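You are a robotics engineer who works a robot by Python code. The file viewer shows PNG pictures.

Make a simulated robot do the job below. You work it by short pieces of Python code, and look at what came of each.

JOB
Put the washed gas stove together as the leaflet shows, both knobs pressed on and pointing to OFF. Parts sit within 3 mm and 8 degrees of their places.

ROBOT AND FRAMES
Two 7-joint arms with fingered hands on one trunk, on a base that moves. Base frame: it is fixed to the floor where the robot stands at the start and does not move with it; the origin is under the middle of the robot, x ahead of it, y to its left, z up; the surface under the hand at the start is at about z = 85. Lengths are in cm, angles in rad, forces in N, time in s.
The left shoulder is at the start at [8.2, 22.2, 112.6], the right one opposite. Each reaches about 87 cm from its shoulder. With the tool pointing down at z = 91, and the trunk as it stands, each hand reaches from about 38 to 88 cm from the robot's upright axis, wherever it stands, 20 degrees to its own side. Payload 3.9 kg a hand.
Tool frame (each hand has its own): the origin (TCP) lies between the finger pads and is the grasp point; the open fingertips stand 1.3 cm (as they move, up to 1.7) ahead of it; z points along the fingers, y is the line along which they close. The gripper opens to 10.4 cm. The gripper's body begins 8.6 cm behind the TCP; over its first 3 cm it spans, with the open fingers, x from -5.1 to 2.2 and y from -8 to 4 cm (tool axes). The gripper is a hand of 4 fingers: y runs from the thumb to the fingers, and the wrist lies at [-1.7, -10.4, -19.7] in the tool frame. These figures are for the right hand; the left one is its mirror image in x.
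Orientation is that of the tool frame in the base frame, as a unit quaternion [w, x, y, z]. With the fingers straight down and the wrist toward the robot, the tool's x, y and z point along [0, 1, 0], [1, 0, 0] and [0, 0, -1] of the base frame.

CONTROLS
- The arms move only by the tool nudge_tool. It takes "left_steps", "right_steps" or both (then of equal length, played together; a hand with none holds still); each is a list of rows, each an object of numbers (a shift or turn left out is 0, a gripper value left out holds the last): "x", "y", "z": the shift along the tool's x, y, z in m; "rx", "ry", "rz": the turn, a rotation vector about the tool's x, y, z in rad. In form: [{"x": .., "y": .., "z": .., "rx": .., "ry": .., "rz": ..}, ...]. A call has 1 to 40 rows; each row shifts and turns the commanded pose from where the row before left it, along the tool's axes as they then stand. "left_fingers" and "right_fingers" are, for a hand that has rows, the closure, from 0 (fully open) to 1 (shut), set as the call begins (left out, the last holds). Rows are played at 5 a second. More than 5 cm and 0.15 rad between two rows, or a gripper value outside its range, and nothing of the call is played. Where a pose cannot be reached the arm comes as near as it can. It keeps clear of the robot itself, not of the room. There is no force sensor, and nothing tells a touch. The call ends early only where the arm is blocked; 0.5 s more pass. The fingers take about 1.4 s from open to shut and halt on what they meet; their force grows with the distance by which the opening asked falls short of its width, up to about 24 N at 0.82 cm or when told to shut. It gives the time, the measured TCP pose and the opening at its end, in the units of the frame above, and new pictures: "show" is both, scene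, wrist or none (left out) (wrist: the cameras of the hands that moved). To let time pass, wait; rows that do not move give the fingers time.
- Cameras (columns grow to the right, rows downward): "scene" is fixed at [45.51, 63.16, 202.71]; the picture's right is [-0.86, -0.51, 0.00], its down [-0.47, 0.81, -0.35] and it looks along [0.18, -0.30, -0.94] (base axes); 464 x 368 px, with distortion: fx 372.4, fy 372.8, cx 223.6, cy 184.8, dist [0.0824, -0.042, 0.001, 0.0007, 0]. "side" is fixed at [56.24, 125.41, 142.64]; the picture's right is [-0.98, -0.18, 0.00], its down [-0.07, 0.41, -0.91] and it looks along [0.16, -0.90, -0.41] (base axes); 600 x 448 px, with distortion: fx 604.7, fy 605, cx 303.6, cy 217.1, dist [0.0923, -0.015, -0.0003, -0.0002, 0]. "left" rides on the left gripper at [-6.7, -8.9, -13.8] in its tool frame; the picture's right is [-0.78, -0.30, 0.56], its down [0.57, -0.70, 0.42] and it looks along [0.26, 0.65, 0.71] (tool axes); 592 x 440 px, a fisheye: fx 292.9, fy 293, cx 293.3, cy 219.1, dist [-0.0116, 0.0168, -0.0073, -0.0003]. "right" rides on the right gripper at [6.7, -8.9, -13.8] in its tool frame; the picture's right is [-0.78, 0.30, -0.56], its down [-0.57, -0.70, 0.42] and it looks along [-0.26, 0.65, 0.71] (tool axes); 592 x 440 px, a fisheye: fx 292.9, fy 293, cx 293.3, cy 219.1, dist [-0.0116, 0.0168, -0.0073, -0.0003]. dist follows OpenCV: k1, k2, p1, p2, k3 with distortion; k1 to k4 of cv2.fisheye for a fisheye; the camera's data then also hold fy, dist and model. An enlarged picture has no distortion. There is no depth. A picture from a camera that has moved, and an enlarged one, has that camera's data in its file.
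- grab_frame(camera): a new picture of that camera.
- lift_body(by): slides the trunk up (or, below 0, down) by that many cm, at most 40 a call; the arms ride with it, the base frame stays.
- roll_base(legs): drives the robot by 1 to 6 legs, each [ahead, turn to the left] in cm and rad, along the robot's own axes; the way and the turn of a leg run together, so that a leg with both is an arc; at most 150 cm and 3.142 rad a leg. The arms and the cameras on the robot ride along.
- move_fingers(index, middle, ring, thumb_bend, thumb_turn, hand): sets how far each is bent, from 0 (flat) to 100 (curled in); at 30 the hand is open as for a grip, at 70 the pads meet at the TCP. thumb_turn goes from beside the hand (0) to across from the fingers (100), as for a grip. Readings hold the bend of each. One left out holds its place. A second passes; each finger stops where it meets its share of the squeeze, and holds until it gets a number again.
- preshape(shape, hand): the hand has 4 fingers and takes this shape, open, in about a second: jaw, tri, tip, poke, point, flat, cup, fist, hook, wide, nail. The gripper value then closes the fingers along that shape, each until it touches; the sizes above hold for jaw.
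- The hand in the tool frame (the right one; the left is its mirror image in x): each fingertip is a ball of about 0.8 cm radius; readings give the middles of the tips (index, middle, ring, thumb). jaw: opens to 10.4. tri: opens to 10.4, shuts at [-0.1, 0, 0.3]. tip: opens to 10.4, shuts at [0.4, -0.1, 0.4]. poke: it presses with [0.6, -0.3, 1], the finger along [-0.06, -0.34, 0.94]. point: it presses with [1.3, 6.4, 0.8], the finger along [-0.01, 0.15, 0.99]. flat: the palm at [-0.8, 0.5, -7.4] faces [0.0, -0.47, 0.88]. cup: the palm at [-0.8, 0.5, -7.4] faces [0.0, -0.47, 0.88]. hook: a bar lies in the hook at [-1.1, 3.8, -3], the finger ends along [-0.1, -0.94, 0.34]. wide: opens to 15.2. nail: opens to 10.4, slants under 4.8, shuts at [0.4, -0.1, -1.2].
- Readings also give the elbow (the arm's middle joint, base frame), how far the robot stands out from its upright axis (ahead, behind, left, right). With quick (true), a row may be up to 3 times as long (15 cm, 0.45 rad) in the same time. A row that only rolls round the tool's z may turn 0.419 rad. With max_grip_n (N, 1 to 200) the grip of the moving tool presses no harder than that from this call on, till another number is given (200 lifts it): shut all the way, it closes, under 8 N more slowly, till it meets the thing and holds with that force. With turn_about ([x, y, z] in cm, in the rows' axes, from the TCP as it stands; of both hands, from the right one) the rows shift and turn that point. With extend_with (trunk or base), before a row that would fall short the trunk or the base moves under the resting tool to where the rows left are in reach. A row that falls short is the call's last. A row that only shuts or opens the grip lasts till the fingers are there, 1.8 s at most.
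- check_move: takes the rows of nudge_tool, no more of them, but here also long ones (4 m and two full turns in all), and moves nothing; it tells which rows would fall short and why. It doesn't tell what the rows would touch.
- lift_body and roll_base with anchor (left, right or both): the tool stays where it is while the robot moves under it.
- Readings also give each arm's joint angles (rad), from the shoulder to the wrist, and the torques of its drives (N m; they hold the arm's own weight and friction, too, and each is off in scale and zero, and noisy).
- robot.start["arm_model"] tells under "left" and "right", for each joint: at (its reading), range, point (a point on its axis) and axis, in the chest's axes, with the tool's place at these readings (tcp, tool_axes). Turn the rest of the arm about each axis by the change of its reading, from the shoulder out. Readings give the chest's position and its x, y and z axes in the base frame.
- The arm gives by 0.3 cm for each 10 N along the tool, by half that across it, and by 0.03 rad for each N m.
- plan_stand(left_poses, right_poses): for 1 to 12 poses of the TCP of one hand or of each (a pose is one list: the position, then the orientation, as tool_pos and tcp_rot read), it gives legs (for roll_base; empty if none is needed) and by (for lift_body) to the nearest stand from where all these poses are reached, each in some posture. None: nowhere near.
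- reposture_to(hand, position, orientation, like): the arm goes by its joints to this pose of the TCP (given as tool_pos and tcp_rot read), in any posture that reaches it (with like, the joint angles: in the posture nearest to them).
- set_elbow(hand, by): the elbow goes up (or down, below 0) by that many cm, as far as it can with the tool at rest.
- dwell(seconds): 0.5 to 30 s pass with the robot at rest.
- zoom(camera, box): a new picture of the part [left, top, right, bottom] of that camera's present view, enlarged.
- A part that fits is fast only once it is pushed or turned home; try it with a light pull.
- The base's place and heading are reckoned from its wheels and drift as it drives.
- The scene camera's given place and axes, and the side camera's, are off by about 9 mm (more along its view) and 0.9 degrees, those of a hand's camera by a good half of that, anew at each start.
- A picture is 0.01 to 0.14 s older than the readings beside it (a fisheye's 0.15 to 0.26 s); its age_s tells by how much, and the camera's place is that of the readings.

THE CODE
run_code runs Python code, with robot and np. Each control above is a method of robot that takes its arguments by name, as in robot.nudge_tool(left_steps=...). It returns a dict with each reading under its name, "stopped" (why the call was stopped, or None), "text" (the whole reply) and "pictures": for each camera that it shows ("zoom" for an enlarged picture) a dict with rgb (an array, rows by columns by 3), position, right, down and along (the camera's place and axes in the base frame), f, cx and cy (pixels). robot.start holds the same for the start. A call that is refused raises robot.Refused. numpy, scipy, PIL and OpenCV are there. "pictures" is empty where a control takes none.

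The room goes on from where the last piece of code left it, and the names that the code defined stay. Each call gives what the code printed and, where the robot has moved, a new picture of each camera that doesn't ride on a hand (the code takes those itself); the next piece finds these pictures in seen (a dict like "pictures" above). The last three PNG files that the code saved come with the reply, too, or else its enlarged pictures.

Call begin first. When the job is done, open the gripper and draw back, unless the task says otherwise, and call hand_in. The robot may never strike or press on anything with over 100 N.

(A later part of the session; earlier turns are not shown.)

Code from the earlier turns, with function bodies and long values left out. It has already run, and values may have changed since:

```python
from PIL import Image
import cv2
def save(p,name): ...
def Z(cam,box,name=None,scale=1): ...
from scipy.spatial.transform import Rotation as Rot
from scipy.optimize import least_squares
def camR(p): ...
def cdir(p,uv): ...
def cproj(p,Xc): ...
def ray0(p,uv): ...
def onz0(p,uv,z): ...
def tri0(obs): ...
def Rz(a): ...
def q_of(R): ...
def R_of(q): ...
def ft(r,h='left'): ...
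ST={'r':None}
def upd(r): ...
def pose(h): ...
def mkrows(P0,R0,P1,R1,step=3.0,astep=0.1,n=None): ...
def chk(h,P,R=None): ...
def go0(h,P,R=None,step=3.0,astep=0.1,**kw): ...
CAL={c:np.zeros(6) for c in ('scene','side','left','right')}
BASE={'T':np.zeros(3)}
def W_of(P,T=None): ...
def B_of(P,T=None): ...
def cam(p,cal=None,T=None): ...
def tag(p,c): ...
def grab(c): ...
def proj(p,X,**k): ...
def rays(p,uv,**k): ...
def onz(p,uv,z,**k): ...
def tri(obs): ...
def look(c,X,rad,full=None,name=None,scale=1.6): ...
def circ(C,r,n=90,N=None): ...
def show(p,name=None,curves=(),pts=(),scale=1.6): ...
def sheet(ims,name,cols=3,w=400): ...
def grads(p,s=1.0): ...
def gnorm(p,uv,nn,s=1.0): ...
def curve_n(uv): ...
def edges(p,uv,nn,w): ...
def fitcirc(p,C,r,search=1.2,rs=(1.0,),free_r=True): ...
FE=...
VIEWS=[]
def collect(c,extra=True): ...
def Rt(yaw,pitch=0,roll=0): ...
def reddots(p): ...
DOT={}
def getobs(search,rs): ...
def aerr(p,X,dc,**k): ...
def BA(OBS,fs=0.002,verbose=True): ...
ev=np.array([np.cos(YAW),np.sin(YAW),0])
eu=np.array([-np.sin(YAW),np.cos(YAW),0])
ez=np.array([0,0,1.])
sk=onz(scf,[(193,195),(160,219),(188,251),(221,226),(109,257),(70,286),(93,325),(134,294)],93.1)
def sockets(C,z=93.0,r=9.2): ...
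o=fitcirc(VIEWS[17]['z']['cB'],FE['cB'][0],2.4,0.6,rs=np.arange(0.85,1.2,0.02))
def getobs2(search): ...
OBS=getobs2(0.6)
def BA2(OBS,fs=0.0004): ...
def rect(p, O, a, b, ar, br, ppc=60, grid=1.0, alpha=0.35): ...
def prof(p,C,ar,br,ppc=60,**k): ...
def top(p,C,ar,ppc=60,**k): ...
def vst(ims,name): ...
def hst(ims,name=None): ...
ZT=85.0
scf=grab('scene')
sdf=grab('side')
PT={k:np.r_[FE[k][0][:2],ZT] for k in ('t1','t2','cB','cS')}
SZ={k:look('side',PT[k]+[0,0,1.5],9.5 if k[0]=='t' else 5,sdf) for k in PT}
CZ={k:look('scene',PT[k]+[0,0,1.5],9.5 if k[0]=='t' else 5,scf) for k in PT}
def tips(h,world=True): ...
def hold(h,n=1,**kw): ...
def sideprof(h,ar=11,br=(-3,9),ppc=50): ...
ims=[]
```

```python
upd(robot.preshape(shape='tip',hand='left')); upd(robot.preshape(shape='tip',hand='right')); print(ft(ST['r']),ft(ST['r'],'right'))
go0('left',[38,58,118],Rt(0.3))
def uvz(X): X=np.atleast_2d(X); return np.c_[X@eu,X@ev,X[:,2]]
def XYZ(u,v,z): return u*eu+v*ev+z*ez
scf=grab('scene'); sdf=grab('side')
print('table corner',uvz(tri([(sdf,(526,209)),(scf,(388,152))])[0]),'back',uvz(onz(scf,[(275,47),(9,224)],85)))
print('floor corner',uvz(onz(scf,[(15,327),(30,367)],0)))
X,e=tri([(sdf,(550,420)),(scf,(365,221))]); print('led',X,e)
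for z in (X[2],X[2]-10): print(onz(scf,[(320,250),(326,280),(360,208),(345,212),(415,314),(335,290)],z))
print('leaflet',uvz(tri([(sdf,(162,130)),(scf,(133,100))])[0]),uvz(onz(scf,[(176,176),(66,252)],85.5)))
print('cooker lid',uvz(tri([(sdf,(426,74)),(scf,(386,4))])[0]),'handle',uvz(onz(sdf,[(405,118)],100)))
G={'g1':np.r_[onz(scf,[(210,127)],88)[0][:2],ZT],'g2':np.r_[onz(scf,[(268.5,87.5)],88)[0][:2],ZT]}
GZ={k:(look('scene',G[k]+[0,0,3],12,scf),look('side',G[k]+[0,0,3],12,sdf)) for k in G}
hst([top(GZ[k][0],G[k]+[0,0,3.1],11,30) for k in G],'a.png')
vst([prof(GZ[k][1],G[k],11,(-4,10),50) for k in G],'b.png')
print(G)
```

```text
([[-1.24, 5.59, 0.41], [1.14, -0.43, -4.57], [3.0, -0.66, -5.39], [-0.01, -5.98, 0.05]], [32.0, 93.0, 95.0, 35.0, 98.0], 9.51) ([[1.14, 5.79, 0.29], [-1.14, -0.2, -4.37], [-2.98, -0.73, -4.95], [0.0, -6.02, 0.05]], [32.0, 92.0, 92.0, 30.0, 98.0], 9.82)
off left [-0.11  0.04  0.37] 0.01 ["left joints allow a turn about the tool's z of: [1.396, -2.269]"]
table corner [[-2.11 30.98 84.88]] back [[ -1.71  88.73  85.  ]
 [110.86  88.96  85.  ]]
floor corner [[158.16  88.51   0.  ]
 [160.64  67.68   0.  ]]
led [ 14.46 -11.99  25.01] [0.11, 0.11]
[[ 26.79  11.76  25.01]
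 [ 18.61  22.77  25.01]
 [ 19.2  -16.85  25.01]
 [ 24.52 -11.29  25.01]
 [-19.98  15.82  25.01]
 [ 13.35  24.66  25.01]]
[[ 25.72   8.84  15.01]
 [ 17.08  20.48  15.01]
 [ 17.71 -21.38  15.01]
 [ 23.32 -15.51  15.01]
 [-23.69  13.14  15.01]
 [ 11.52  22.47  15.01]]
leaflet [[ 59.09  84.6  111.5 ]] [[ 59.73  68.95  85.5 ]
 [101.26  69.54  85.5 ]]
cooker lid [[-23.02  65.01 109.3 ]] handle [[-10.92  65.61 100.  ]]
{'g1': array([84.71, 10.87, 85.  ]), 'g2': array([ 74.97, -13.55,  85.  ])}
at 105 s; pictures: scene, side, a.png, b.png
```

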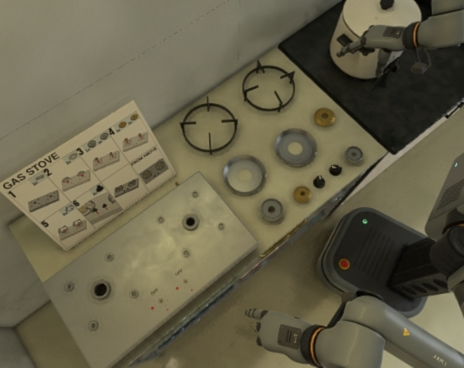

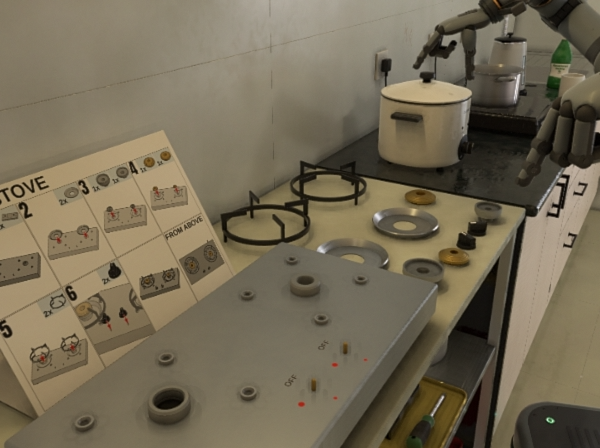

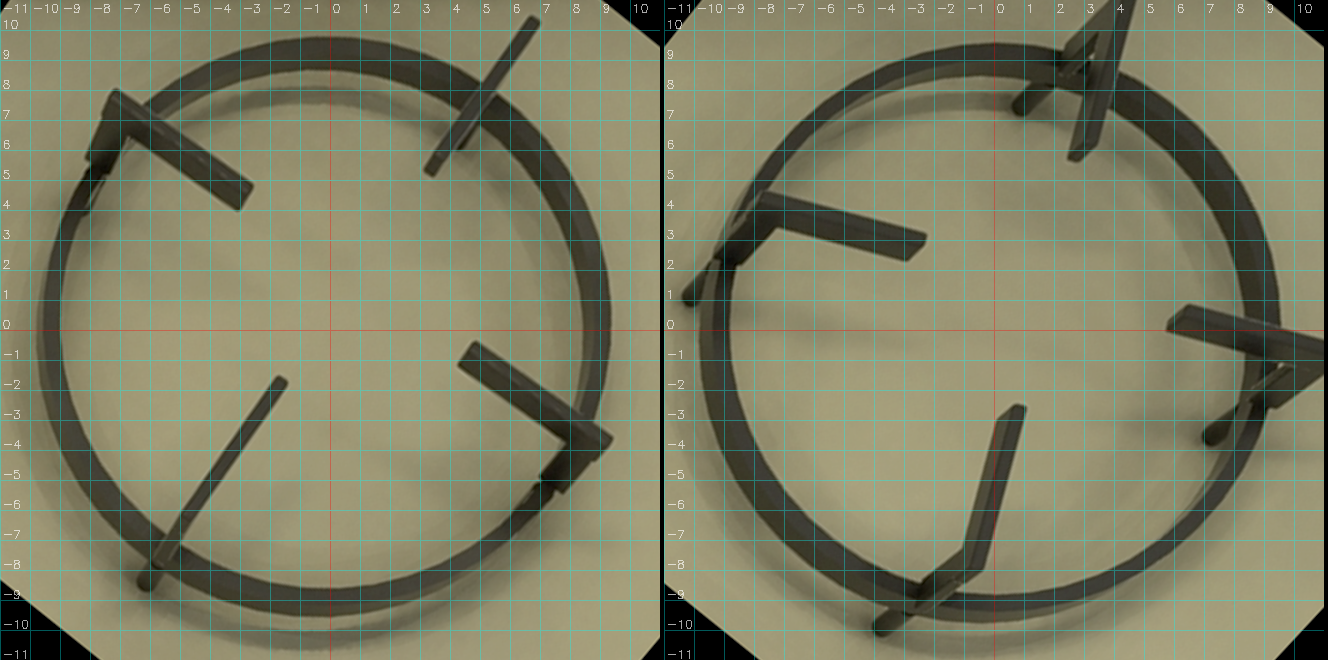

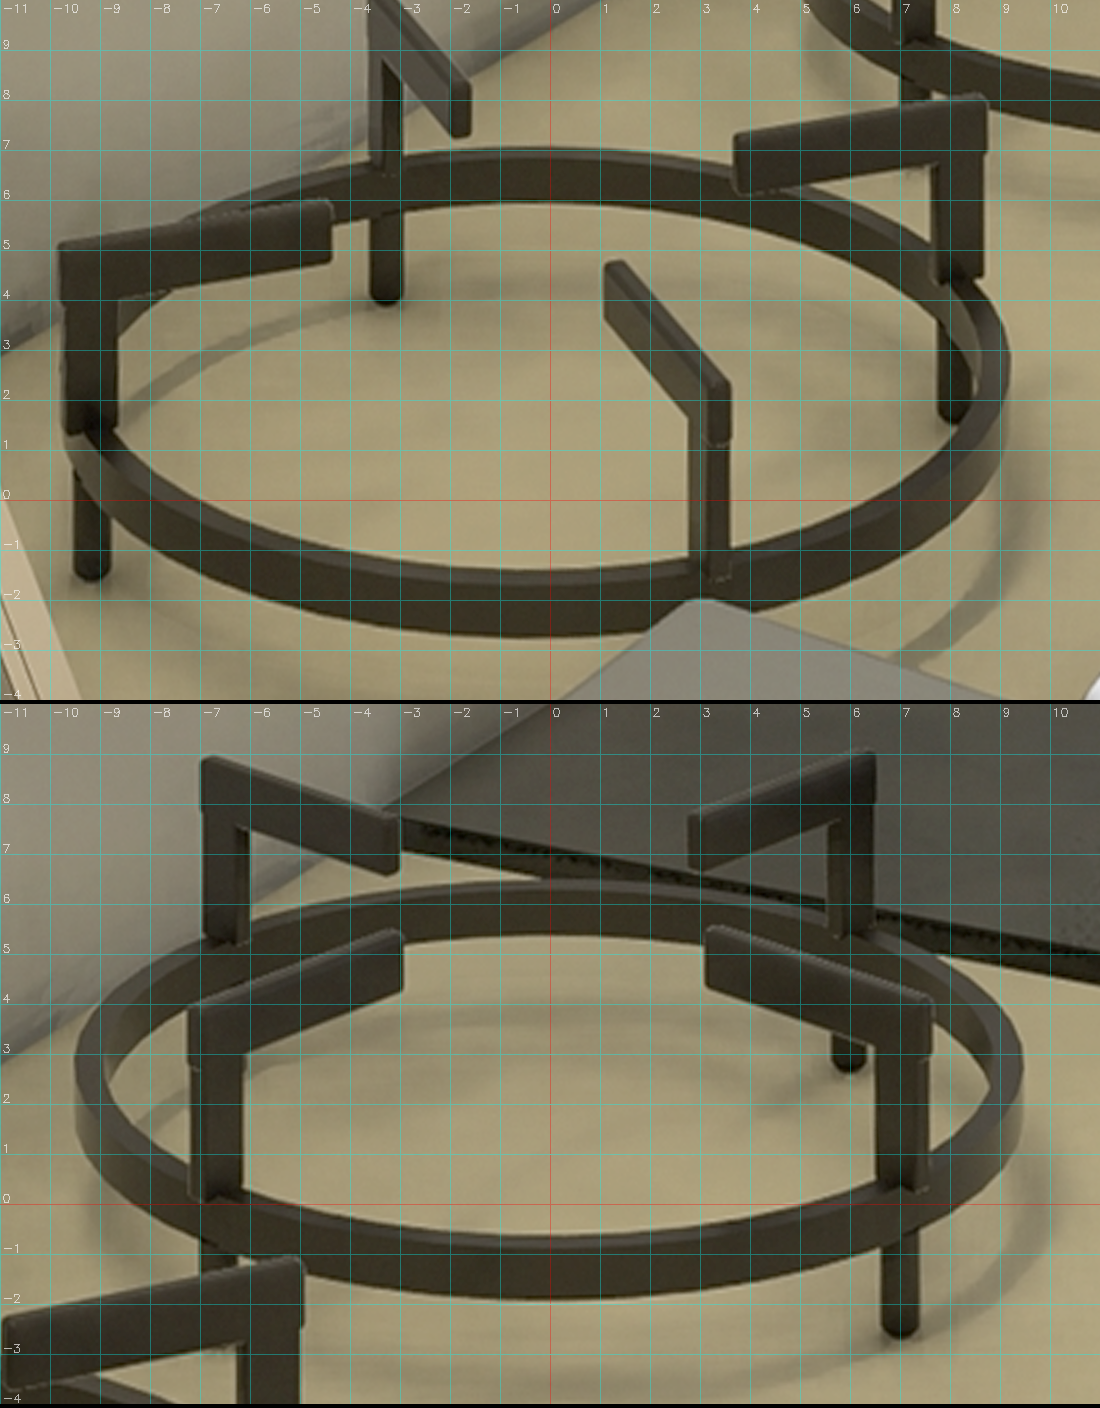

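```python
def brief(r): return [l for l in r['text'].split('\n') if not l.startswith(('left_','right_','chest','trunk t','stands','t:')) and 'joints allow' not in l]
go0('left',[42,36,118],Rt(0.0)); go0('right',[45,-18,119],Rt(0.0))
upd(robot.lift_body(by=5))
print(ST['r']['left_elbow'],ST['r']['right_elbow'],ST['r']['stands out'])
r=upd(robot.roll_base(legs=[[-3.5,0],[0,1.213]])); print(brief(r))
```

```text
off left [ 0.31 -0.06 -0.2 ] 0.004 ["left joints allow a turn about the tool's z of: [1.92, -1.047]"]
[0.89, 47.66, 128.95] [18.24, -46.77, 130.97] [51.8, 23.5, 55.7, 53.9]
['robot x, y, heading: [-3.22, -0.16, 1.202]']
at 117 s; pictures: scene, side
```

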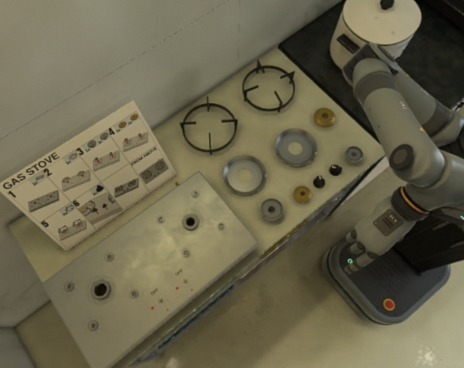

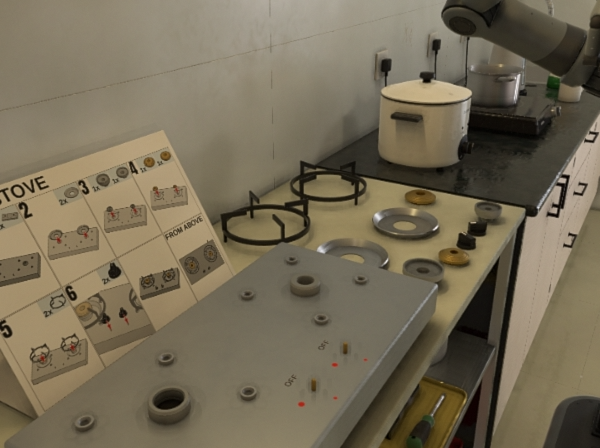

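```python
r=upd(robot.roll_base(legs=[[0,0.012],[50,0],[0,-2.04]])); print(brief(r))
for h in ('left','right'): print(pose(h)[0],ST['r'][h+'_joint angles'])
hst([grab('left')['rgb'],grab('right')['rgb']],'a.png')
```

```text
['robot x, y, heading: [14.49, 46.6, -0.864]']
[ 68.59  37.4  122.98] [1.571, 2.241, -0.962, 2.3, 1.953, -1.312, 0.557]
[ 29.03   0.27 123.97] [1.745, 1.62, -0.988, 1.979, -1.442, 1.573, -2.321]
at 127 s; pictures: scene, side, a.png
```

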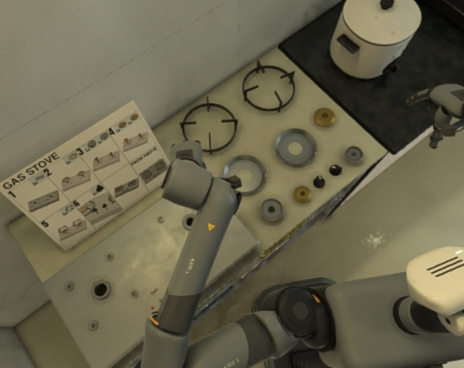

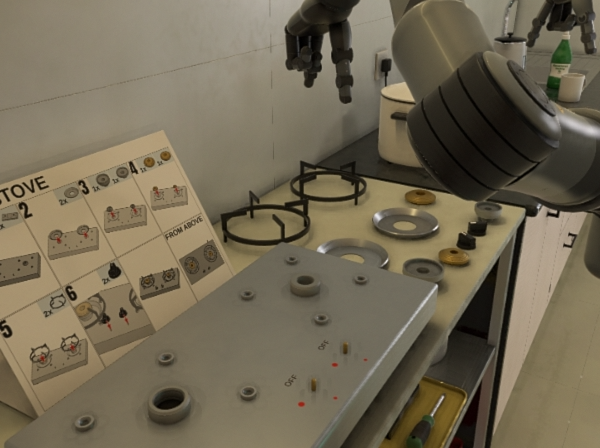

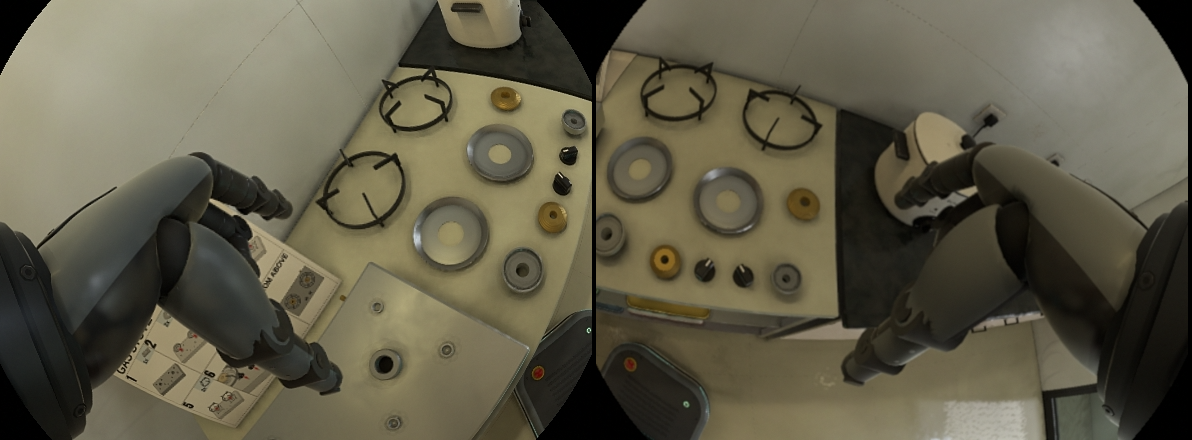

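```python
LM=set(FE)
def locobs(cams,keys,search,dots=True):
    O=[]
    for c in cams:
        f=grab(c)
        for k in keys:
            C,r=FE[k]; o_,R=cam(f); w=(C-o_)@R
            if w[2]/np.linalg.norm(w)<0.55 or (o_[2]-C[2])/np.linalg.norm(w)<0.4: continue
            p=look(c,C,r+search+0.8,f)
            if p is None: continue
            o=fitcirc(p,C,r,search)
            if o and o['q']>0.8 and abs(o['r']-r)<0.05: O.append(dict(k=k,X=C,p=p,uv=o['uv'],C=o['C']))
        if dots:
            Dm=np.mean(list(DOT.values()),0); o_,R=cam(f); w=(Dm-o_)@R
            if w[2]/np.linalg.norm(w)>0.55:
                p=look(c,Dm,8,f)
                if p is not None:
                    for cc,a in reddots(p):
                        x=onz(p,cc,Dm[2])[0]; kk=min(DOT,key=lambda j:np.linalg.norm(DOT[j]-x))
                        if np.linalg.norm(DOT[kk]-x)<min(search,2): O.append(dict(k=kk,X=DOT[kk],p=p,uv=cc,C=x))
    return O
def localize(cams=('left','right'),search=2.0,keys=None,verbose=True):
    keys=sorted(LM) if keys is None else keys
    O=locobs(cams,keys,search)
    if len(O)<2: print('too few',[(o['k'],o['C']-o['X']) for o in O]); return O
    B=np.array([B_of(o['C']) for o in O]); X=np.array([o['X'] for o in O]); T0=BASE['T'].copy()
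    f=lambda T:np.r_[((W_of(B,T)-X)[:,:2]).ravel()/0.05,(T[2]-T0[2])/0.02]
    s=least_squares(f,T0,loss='soft_l1',x_scale=[1,1,.01]); s=least_squares(f,s.x,loss='cauchy',x_scale=[1,1,.01]); BASE['T']=s.x
    e=(W_of(B)-X)[:,:2]
    print('T',s.x.round(4).tolist(),'shift',(W_of(B.mean(0))-W_of(B.mean(0),T0))[:2],'n',len(O),'med err',np.median(np.linalg.norm(e,axis=1)).round(3))
    if verbose: print([(o['p']['cam'][0],o['k'],*e[i].round(2).tolist()) for i,o in enumerate(O)])
    return O
def wpose(h):
    P,R=pose(h); return W_of(P),Rz(BASE['T'][2])@R
def base():
    x,y,a=ST['r']['robot x, y, heading']; P=W_of([x,y,0]); return P,a+BASE['T'][2]
def rerr(R0,R1): return np.linalg.norm(Rot.from_matrix(R0.T@R1).as_rotvec())
def plan(T,step,astep):
    n=max(len(mkrows(*wpose(h),np.array(P,float),R,step,astep)) for h,(P,R) in T.items())
    return {h+'_steps':mkrows(*wpose(h),np.array(P,float),R,n=n) for h,(P,R) in T.items()},n
def chk2(T):
    rows,n=plan(T,4.5,0.14); t=robot.check_move(**rows)['text']
    return [l for l in t.split('\n') if 'fingertips at the last' not in l]
def go2(T,step=3.0,astep=0.1,fix=2,tol=0.07,atol=0.005,quiet=False,**kw):
    for it in range(fix+1):
        rows,n=plan(T,step,astep); bad=False
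        for i in range(0,n,38):
            r=upd(robot.nudge_tool(**{k:v[i:i+38]+([dict(x=0)] if i+38>=n else []) for k,v in rows.items()},**kw)); kw={}
            if r.get('stopped'): bad=True;break
        E={h:(wpose(h)[0]-P,rerr(wpose(h)[1],R)) for h,(P,R) in T.items()}
        if bad or any(np.linalg.norm(e)>1.5 or a>0.06 for e,a in E.values()): print('SHORT',E,brief(r)); raise RuntimeError('move fell short')
        if all(np.linalg.norm(e)<tol and a<atol for e,a in E.values()): break
    if not quiet: print('go',it,{h:(e.round(2).tolist(),round(float(a),4)) for h,(e,a) in E.items()})
    return r
def go(h,P,R=None,**kw): return go2({h:(np.array(P,float),wpose(h)[1] if R is None else R)},**kw)
def shift(hs,d,step=1.0,**kw):
    if isinstance(hs,str): hs=[hs]
    D=d if isinstance(d,dict) else {h:d for h in hs}
    n=int(max(1,np.ceil(max(np.linalg.norm(x) for x in D.values())/step))); rows={}
    for h in hs:
        P,R=wpose(h); rows[h+'_steps']=mkrows(P,R,P+np.array(D[h],float),R,n=n)+[dict(x=0)]
    return upd(robot.nudge_tool(**rows,**kw))
O=localize(search=2.5)
print(base(),uvz(base()[0]))
```

```text
T [1.0107, 0.3942, 0.0107] shift [0.89 0.98] n 6 med err 0.047
[('l', 'cS', -0.03, 0.02), ('l', 't1', -0.03, -0.01), ('l', 't2', -0.05, -0.01), ('r', 'cS', 0.05, 0.0), ('r', 't1', 0.12, 0.03), ('r', 't2', 0.05, -0.02)]
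(array([15.  , 47.15,  0.  ]), np.float64(-0.8533070021098387)) [[49.41 -2.59  0.  ]]
at 136 s; pictures: 297_zoom.png, 298_zoom.png, 299_zoom.png
```

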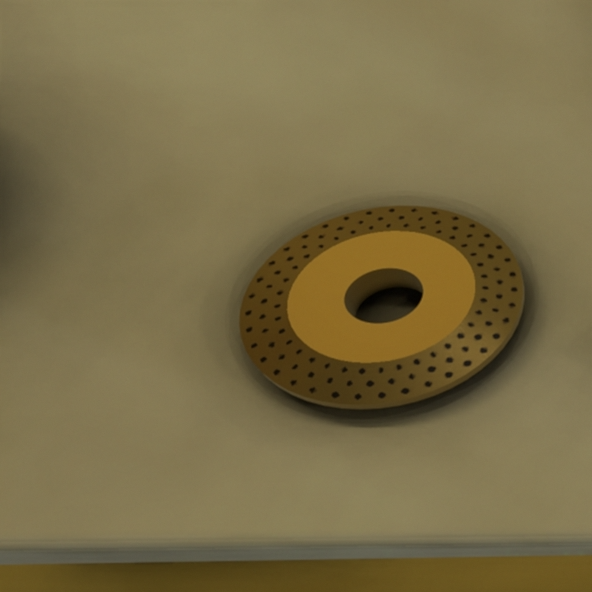

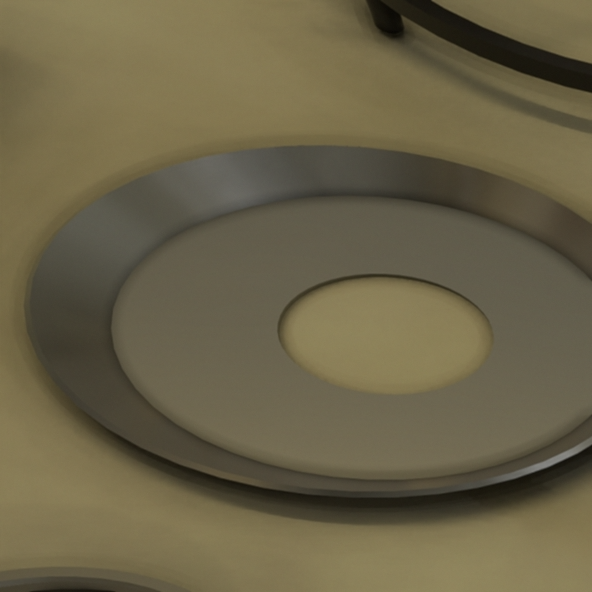

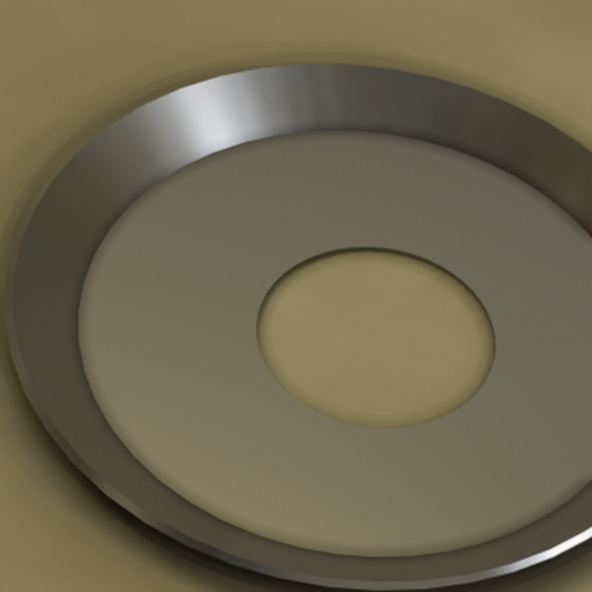

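```python
def blank(): Image.new('RGB',(8,8)).save('z.png')
upd(robot.nudge_tool(left_steps=[dict(x=0)]*4,right_steps=[dict(x=0)]*4,left_fingers=0.35,right_fingers=0.35))
print(ft(ST['r']),ft(ST['r'],'right'))
TIP={h:np.array(ST['r'][h+'_fingertips'])[[0,3]] for h in ('left','right')}
def cradle(C,phi,rho,roll=0.35,gap=0.0,toe=0.0):
    T={}
    for h,s in (('left',1),('right',-1)):
        a,b=TIP[h]; pitch=0
        for _ in range(5):
            R=Rt(phi-s*toe,pitch,-s*roll); d=R@(a-b); pitch+=d[2]/np.linalg.norm(d)
        R=Rt(phi-s*toe,pitch,-s*roll); A,B=R@a,R@b; M=(A+B)/2; d=(A-B); L=np.linalg.norm(d); d/=L
        n=s*np.cross(ez,d); lat=s*np.array([-np.sin(phi),np.cos(phi),0])
        T[h]=(np.array(C,float)+n*np.sqrt(rho**2-L*L/4)-M+lat*gap,R)
    return T
phi=base()[1]
T=cradle(PT['t2']+[0,0,22],phi,8.0,gap=6); print(T); print(chk2(T))
print(ST['r']['chest position'])
```

```text
([[-1.03, 4.01, 0.43], [1.13, -0.33, -4.66], [3.0, -0.66, -5.39], [0.02, -4.23, 0.35]], [45.0, 93.0, 95.0, 42.0, 99.0], 6.91) ([[0.96, 4.07, 0.52], [-1.15, -0.23, -4.62], [-3.02, -0.72, -5.36], [0.03, -4.18, 0.33]], [44.0, 93.0, 95.0, 44.0, 99.0], 6.88)
{'left': (array([ 66.55,   9.78, 107.19]), array([[ 0.7 ,  0.66, -0.28],
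       [ 0.63, -0.75, -0.2 ],
       [-0.34, -0.03, -0.94]])), 'right': (array([ 46.28,  -7.75, 107.23]), array([[ 0.71,  0.66,  0.25],
       [ 0.61, -0.75,  0.24],
       [ 0.34, -0.02, -0.94]]))}
['every row is in reach']
[13.78, 46.43, 117.15]
at 140 s; pictures: scene, side
```

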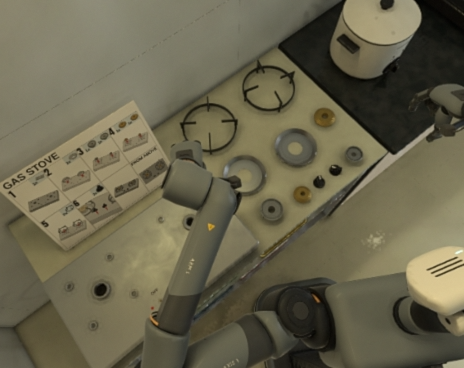

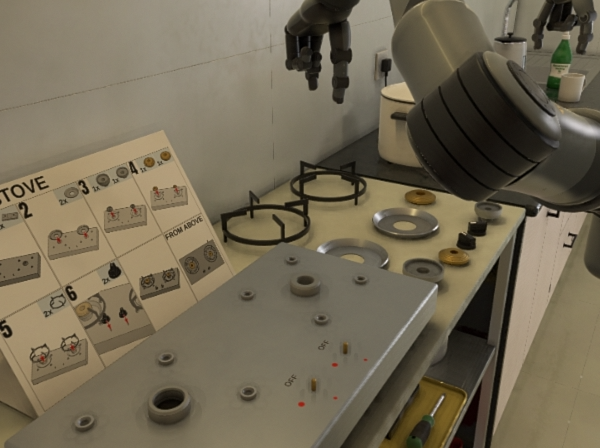

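```python
go2(T)
T2=cradle(PT['t2']+[0,0,22],phi,7.5,gap=0); print(chk2(T2))
for h in ('left','right'): print(ST['r'][h+'_joint angles'],ST['r'][h+'_elbow'])
hst([grab('left')['rgb'],grab('right')['rgb']],'a.png')
```

```text
go 2 {'left': ([0.02, 0.2, -0.07], 0.0021), 'right': ([0.01, 0.12, 0.01], 0.0097)}
['every row is in reach']
[1.328, 1.379, -1.162, 2.011, 1.365, -0.956, 1.175] [64.66, 57.01, 123.28]
[1.396, 1.264, -1.164, 1.63, -1.597, 0.977, -2.299] [-1.54, -2.89, 123.41]
at 144 s; pictures: scene, side, a.png
```

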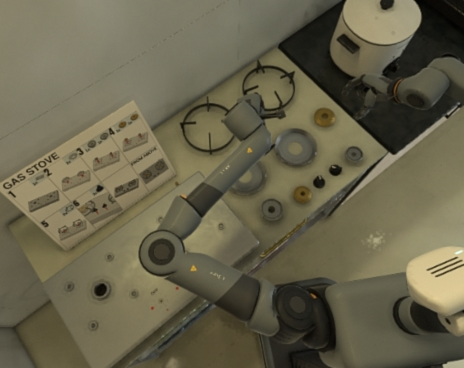

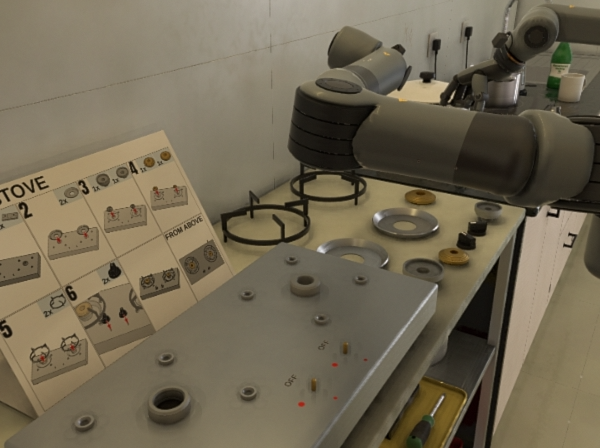

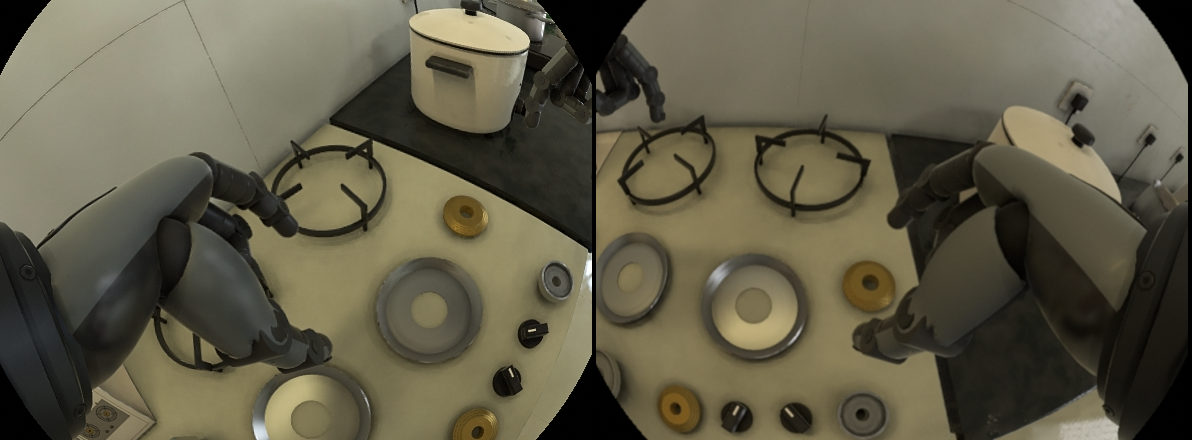

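```python
def err(T): return {h:((wpose(h)[0]-P).round(2).tolist(),(Rot.from_matrix(wpose(h)[1]@R.T).as_rotvec()*1000).round(1).tolist()) for h,(P,R) in T.items()}
print(err(T))
upd(robot.dwell(seconds=1)); print('dwell',err(T))
HS=['left','right']
for i in range(2): shift(HS,[0,0,0]); print('zero',err(T))
for d in ([0,-0.1,0],[0,-0.1,0],[0,-0.1,0],[0,0.1,0],[0,0.1,0],[0,0,-0.5],[0,0,0.5]):
    shift(HS,d); print(d,err(T),ST['r']['chest position'],ST['r']['t'])
go2(T,fix=0); print(err(T))
go2(T,fix=0); print(err(T))
blank()
```

```text
{'left': ([0.02, 0.2, -0.07], [-0.2, 1.5, -1.4]), 'right': ([0.01, 0.12, 0.01], [5.8, 7.6, -1.4])}
dwell {'left': ([0.0, 0.17, -0.1], [-0.2, 1.5, -1.4]), 'right': ([0.03, 0.1, 0.01], [5.8, 7.6, -1.4])}
zero {'left': ([0.0, 0.16, -0.1], [0.9, 4.0, -1.9]), 'right': ([0.03, 0.09, 0.01], [5.8, 7.6, -1.4])}
zero {'left': ([0.0, 0.16, -0.1], [-0.9, 3.3, -1.5]), 'right': ([0.03, 0.09, 0.01], [5.8, 7.6, -1.4])}
[0, -0.1, 0] {'left': ([0.06, -0.02, -0.19], [2.8, 4.7, -2.2]), 'right': ([0.14, -0.09, -0.14], [5.8, 7.6, -1.4])} [13.75, 46.39, 117.13] 146.4
[0, -0.1, 0] {'left': ([0.02, -0.08, -0.09], [2.8, 4.7, -2.2]), 'right': ([0.08, -0.15, 0.13], [5.8, 7.6, -1.4])} [13.75, 46.4, 117.13] 147.0
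[0, -0.1, 0] {'left': ([-0.01, -0.25, -0.23], [2.8, 4.7, -2.2]), 'right': ([0.05, -0.24, -0.03], [5.8, 7.6, -1.4])} [13.75, 46.4, 117.13] 147.7
[0, 0.1, 0] {'left': ([0.11, -0.15, -0.19], [0.9, 4.0, -1.9]), 'right': ([0.12, -0.23, -0.04], [5.8, 7.6, -1.4])} [13.75, 46.41, 117.13] 148.3
[0, 0.1, 0] {'left': ([-0.02, -0.02, -0.17], [0.9, 4.0, -1.9]), 'right': ([0.14, -0.06, -0.02], [5.8, 7.6, -1.4])} [13.75, 46.4, 117.13] 148.8
[0, 0, -0.5] {'left': ([0.08, -0.02, -0.6], [1.6, 2.2, -1.8]), 'right': ([0.11, -0.03, -0.39], [5.8, 7.6, -1.4])} [13.74, 46.41, 117.13] 149.6
[0, 0, 0.5] {'left': ([0.15, -0.04, -0.07], [0.6, 3.9, -3.7]), 'right': ([-0.01, 0.05, 0.02], [5.8, 7.6, -1.4])} [13.72, 46.43, 117.13] 150.2
go 0 {'left': ([0.0, 0.02, -0.08], 0.0086), 'right': ([0.06, 0.05, 0.05], 0.0031)}
{'left': ([0.0, 0.02, -0.08], [-1.6, 3.7, 7.6]), 'right': ([0.06, 0.05, 0.05], [-1.4, 2.4, 1.5])}
go 0 {'left': ([-0.12, -0.14, 0.0], 0.0093), 'right': ([0.0, -0.17, -0.06], 0.0067)}
{'left': ([-0.12, -0.14, 0.0], [-3.1, -8.4, -2.6]), 'right': ([0.0, -0.17, -0.06], [-1.9, -6.2, -1.5])}
at 151 s; pictures: scene, side, z.png
```

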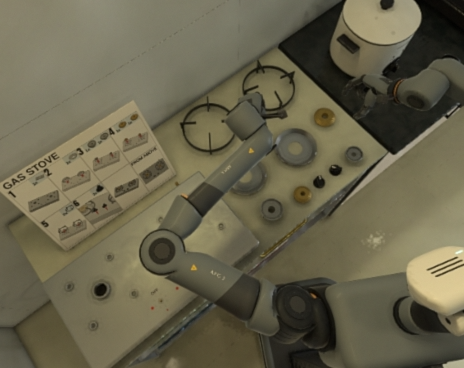

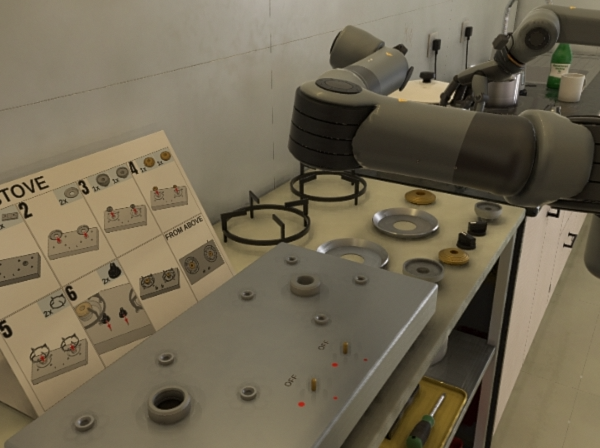

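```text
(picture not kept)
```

```python
def go2(T,step=3.0,astep=0.1,fix=1,tol=0.15,quiet=False,**kw):
    rows,n=plan(T,step,astep)
    if all(rerr(wpose(h)[1],R)<0.011 for h,(P,R) in T.items()): rows,n=plan({h:(P,wpose(h)[1]) for h,(P,R) in T.items()},step,astep)
    for i in range(0,n,38):
        r=upd(robot.nudge_tool(**{k:v[i:i+38]+([dict(x=0)] if i+38>=n else []) for k,v in rows.items()},**kw)); kw={}
        if r.get('stopped'): break
    for it in range(fix+1):
        E={h:(wpose(h)[0]-P,rerr(wpose(h)[1],R)) for h,(P,R) in T.items()}
        if r.get('stopped') or any(np.linalg.norm(e)>1.5 or a>0.06 for e,a in E.values()): print('SHORT',E,brief(r)); raise RuntimeError('move fell short')
        D={h:-0.8*e for h,(e,a) in E.items() if np.linalg.norm(e)>tol}
        if not D or it==fix: break
        r=shift(list(D),D)
    if not quiet: print('go',{h:(e.round(2).tolist(),round(float(a),3)) for h,(e,a) in E.items()})
    return r
def both(X,rad,name='a.png',cams=('left','right'),curves=(),scale=1.1):
    ims=[];ps=[]
    for c in cams:
        p=look(c,X,rad)
        ps.append(p)
        if p is not None: ims.append(show(p,curves=curves,scale=scale))
    if name: hst(ims,name)
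    return ps
go2(cradle(PT['t2']+[0,0,14],phi,8.0,gap=1.0))
O=localize(search=0.8)
go2(cradle(PT['t2']+[0,0,3.5],phi,8.0,gap=0.8),step=1.5)
for h in HS: print(tips(h)[[0,3]]-PT['t2'],ST['r'][h+'_elbow'])
hst([grab('left')['rgb'],grab('right')['rgb']],'a.png')
look('side',PT['t2']+[0,0,5],16,name='b.png')
```

```text
go {'left': ([0.04, 0.1, 0.09], 0.009), 'right': ([-0.13, -0.08, -0.06], 0.005)}
T [0.9615, 0.792, 0.0069] shift [-0.04  0.18] n 3 med err 0.119
[('l', 'cB', 0.01, 0.6), ('r', 't1', 0.01, 0.01), ('r', 't2', -0.12, -0.02)]
go {'left': ([-0.06, 0.09, -0.03], 0.004), 'right': ([0.0, -0.1, -0.12], 0.008)}
[[8.55 1.01 3.46]
 [3.87 7.87 3.48]] [65.38, 52.21, 114.11]
[[-2.15 -8.49  3.41]
 [-8.27 -2.87  3.36]] [3.77, -3.52, 116.27]
at 156 s; pictures: scene, side, a.png, b.png
```

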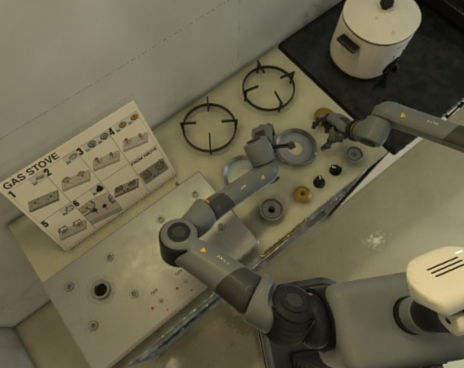

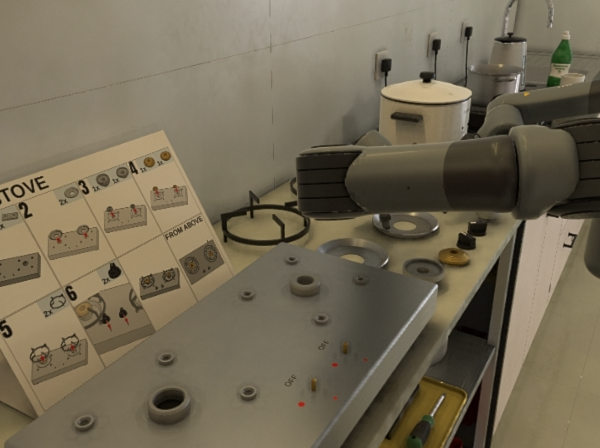

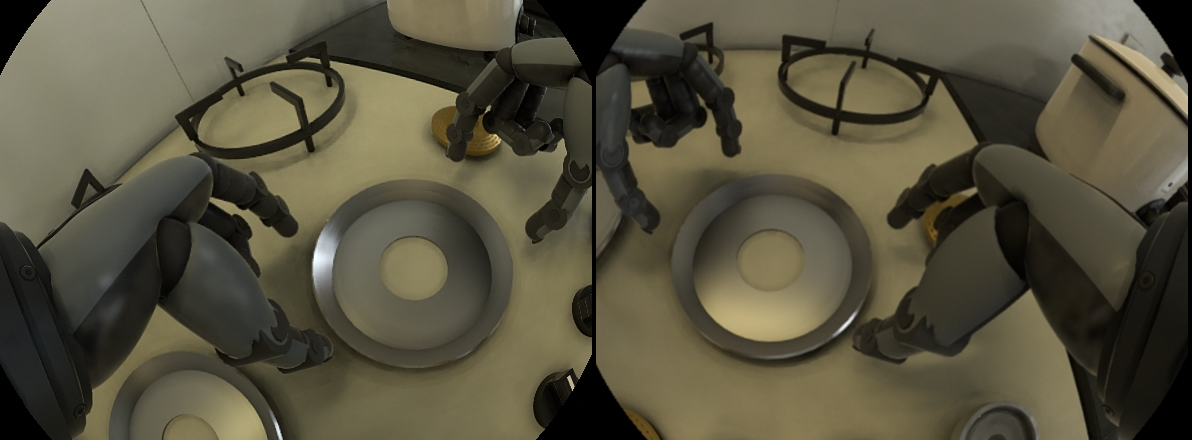

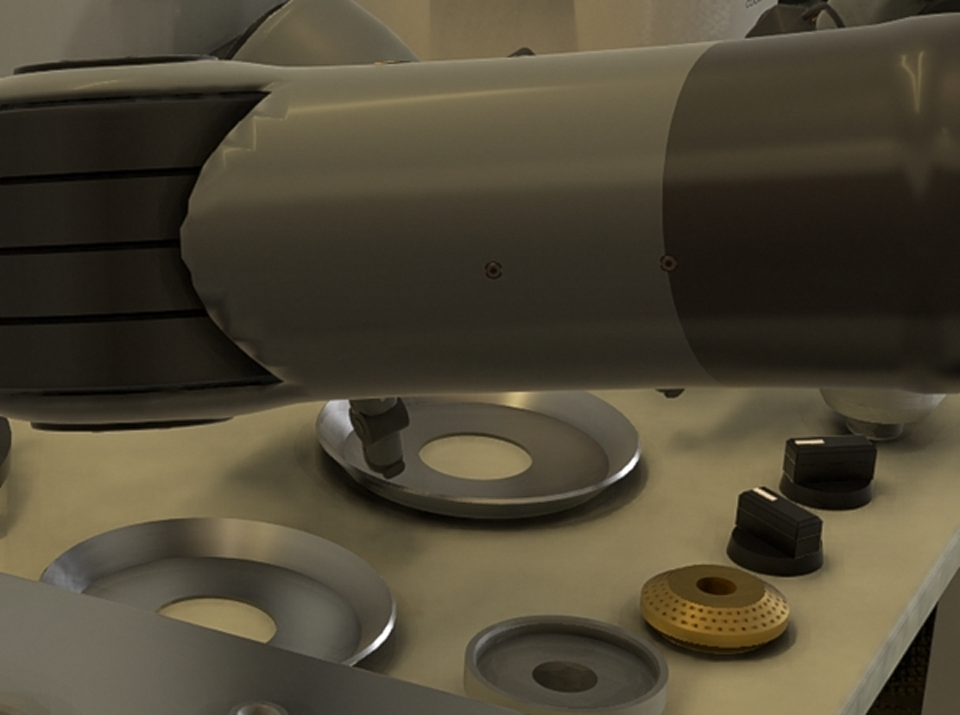

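```python
def meas(C,r,cams=('left','right'),search=0.8,pad=1.0,name=None,free_r=True,rs=(1,)):
    out=[];ims=[]
    for c in cams:
        p=look(c,C,r+search+pad)
        if p is None: continue
        o=fitcirc(p,C,r,search,free_r=free_r,rs=rs)
        if o: print(' ',c,o['C'],'d',(o['C']-C)[:2],'r %.3f q %.2f'%(o['r'],o['q'])); out.append(o); ims.append(show(p,curves=[circ(o['C'],o['r'])],scale=0.8))
    if name and ims: hst(ims,name)
    good=[o for o in out if o['q']>0.6]
    if len(good)>1: print('  tri',tri([(o['p'],o['uv']) for o in good]))
    return out
BASE['T']=np.array([1.0107,0.3942,0.0107])
meas(FE['t2'][0],2.53)
go2(cradle(PT['t2']+[0,0,1.25],phi,8.0,gap=0.7),step=0.6,tol=0.1)
for h in HS: print(tips(h)[[0,3]]-PT['t2'],np.linalg.norm((tips(h)[[0,3]]-PT['t2'])[:,:2],axis=1))
meas(FE['t2'][0],2.53)
ims=[show(look(c,tips(h)[i],2.5),scale=0.8) for c,h in (('left','right'),('right','left')) for i in (0,3)]
hst(ims,'a.png'); look('side',tips('left')[3],4,name='b.png',scale=1.2)
```

```text
left [55.84  1.57 85.13] d [ 0.01 -0.12] r 2.530 q 0.93
  right [55.66  1.55 85.13] d [-0.18 -0.14] r 2.520 q 1.00
  tri (array([55.82,  1.5 , 84.9 ]), [0.05, 0.05])
go {'left': ([-0.01, -0.13, 0.1], 0.008), 'right': ([0.03, 0.01, 0.14], 0.007)}
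[[8.53 0.73 1.34]
 [3.82 7.58 1.36]] [8.56 8.49]
[[-2.04 -8.29  1.42]
 [-8.17 -2.7   1.37]] [8.54 8.61]
  left [55.63  1.56 85.13] d [-0.2  -0.14] r 2.526 q 0.93
  right [55.92  1.63 85.13] d [ 0.08 -0.06] r 2.512 q 1.00
  tri (array([55.66,  1.7 , 85.48]), [0.05, 0.05])
at 158 s; pictures: scene, side, a.png, b.png
```

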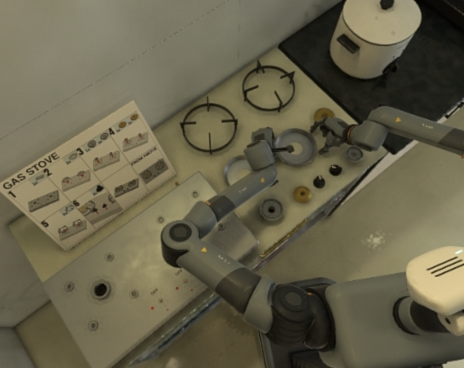

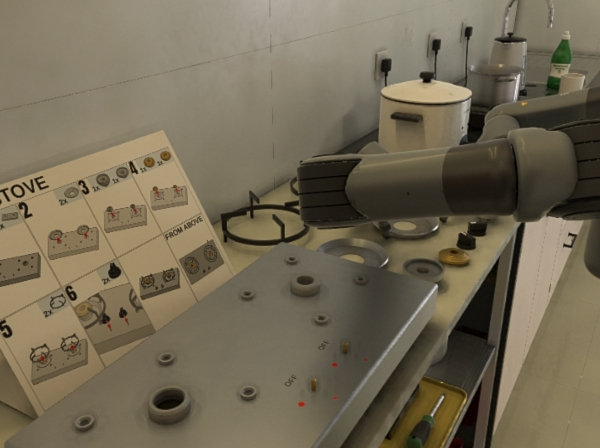

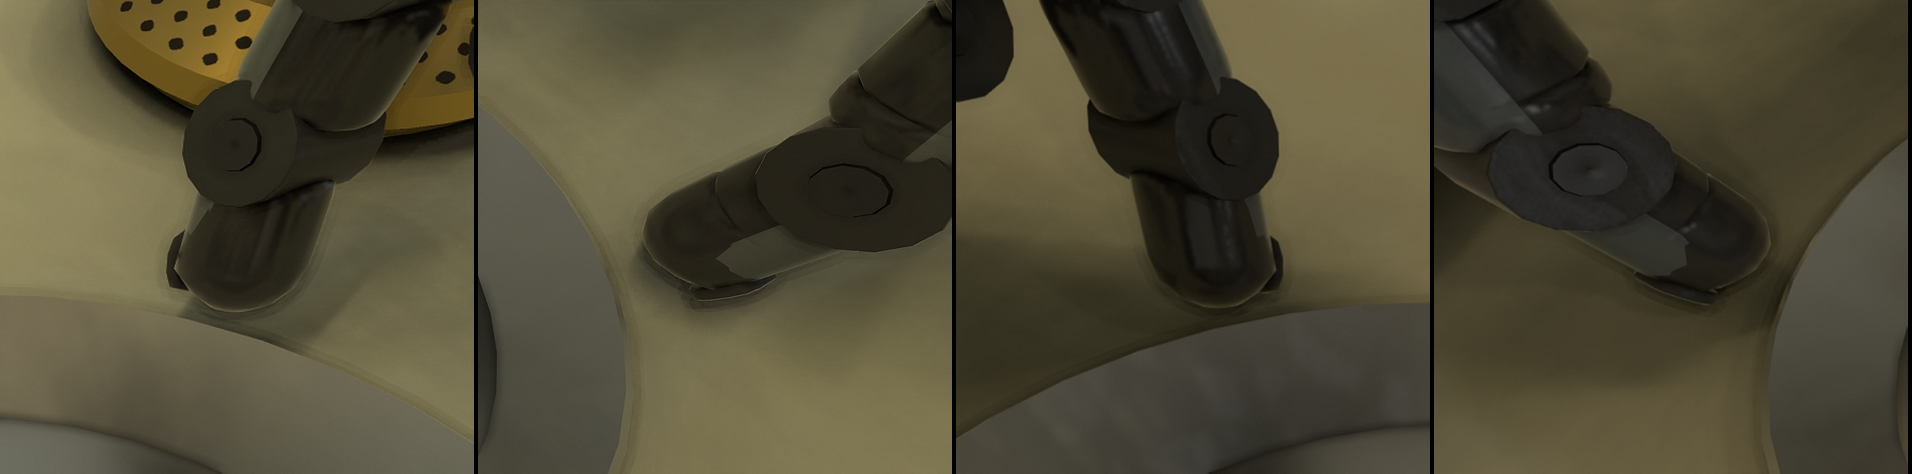

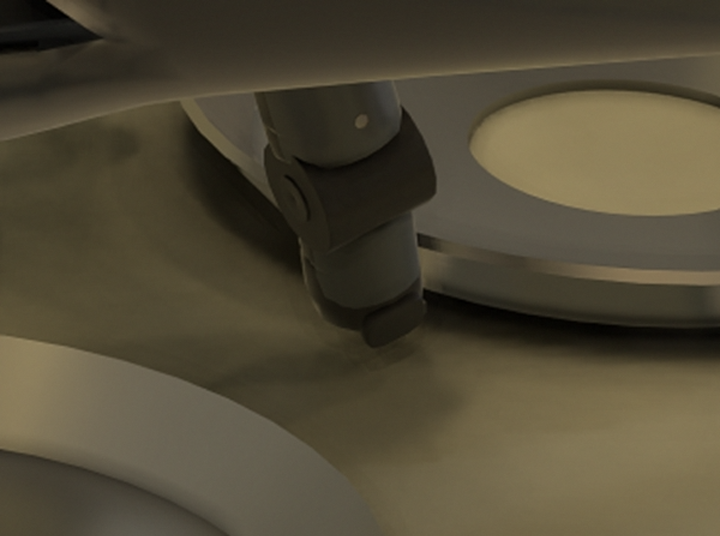

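```python
def rep(C):
    for h in HS:
        t=tips(h)[[0,3]]-C; print('  ',h,'z',t[:,2].round(2),'rho',np.linalg.norm(t[:,:2],axis=1).round(2),'tool',np.array(ST['r'][h+'_fingertips'])[[0,3]].round(2).tolist(),'tq',np.round(ST['r'][h+'_joint torques'],1).tolist())
def lat(phi): return np.array([-np.sin(phi),np.cos(phi),0])
def squeeze(d,phi,step=0.2): return shift(HS,{'left':-d*lat(phi),'right':d*lat(phi)},step=step)
rep(PT['t2'])
shift(HS,[0,0,-0.38],step=0.2); rep(PT['t2'])
squeeze(0.55,phi); rep(PT['t2'])
squeeze(0.25,phi); rep(PT['t2'])
squeeze(0.2,phi); rep(PT['t2'])
meas(FE['t2'][0],2.53)
ims=[show(look(c,tips(h)[i],2.5),scale=0.8) for c,h in (('left','right'),('right','left')) for i in (0,3)]
hst(ims,'a.png'); p=look('side',tips('left')[3],4,name='b.png',scale=1.2)
```

```text
left z [1.34 1.36] rho [8.56 8.49] tool [[-1.03, 4.01, 0.43], [0.02, -4.23, 0.35]] tq [15.2, 6.0, 10.0, 1.8, -1.2, 0.4, 0.0]
   right z [1.42 1.37] rho [8.54 8.61] tool [[0.96, 4.07, 0.52], [0.03, -4.18, 0.33]] tq [17.3, 5.8, 8.8, 0.1, 0.5, -0.6, -0.2]
   left z [0.83 0.89] rho [8.59 8.72] tool [[-1.03, 4.01, 0.43], [0.01, -4.37, 0.32]] tq [14.9, 6.0, 9.5, 1.4, -1.0, 0.3, -0.0]
   right z [1.12 1.06] rho [8.44 8.62] tool [[0.96, 4.07, 0.52], [-0.01, -4.29, 0.32]] tq [16.8, 5.2, 8.0, -0.4, 0.4, -0.5, -0.2]
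   left z [0.85 0.98] rho [8.15 8.01] tool [[-1.03, 4.01, 0.43], [-0.04, -4.16, 0.27]] tq [14.3, 6.1, 8.8, 2.2, -0.9, 0.4, 0.0]
   right z [1.14 1.08] rho [7.83 8.14] tool [[0.96, 4.07, 0.52], [-0.01, -4.29, 0.32]] tq [17.0, 6.0, 8.8, 0.4, 0.5, -0.7, -0.2]
   left z [0.9  1.02] rho [7.89 7.9 ] tool [[-1.03, 4.01, 0.43], [-0.04, -4.16, 0.27]] tq [13.4, 5.2, 9.0, 1.9, -1.0, 0.4, -0.0]
   right z [1.   0.96] rho [7.91 7.89] tool [[0.96, 4.07, 0.52], [-0.01, -4.29, 0.32]] tq [17.4, 4.9, 8.6, 0.6, 0.6, -0.6, -0.2]
   left z [0.97 1.13] rho [7.86 7.65] tool [[-1.02, 3.97, 0.48], [-0.02, -4.26, 0.26]] tq [13.7, 5.5, 9.1, 2.3, -0.9, 0.6, 0.1]
   right z [1.22 1.08] rho [7.75 7.82] tool [[1.09, 4.05, 0.46], [-0.01, -4.29, 0.32]] tq [16.7, 3.9, 9.0, 1.1, 0.6, -0.9, -0.0]
  left [55.8   1.69 85.13] d [-0.03 -0.  ] r 2.515 q 0.80
  right [55.96  1.59 85.13] d [ 0.13 -0.1 ] r 2.509 q 1.00
  tri (array([55.84,  1.67, 85.23]), [0.08, 0.08])
at 161 s; pictures: scene, side, a.png, b.png
```

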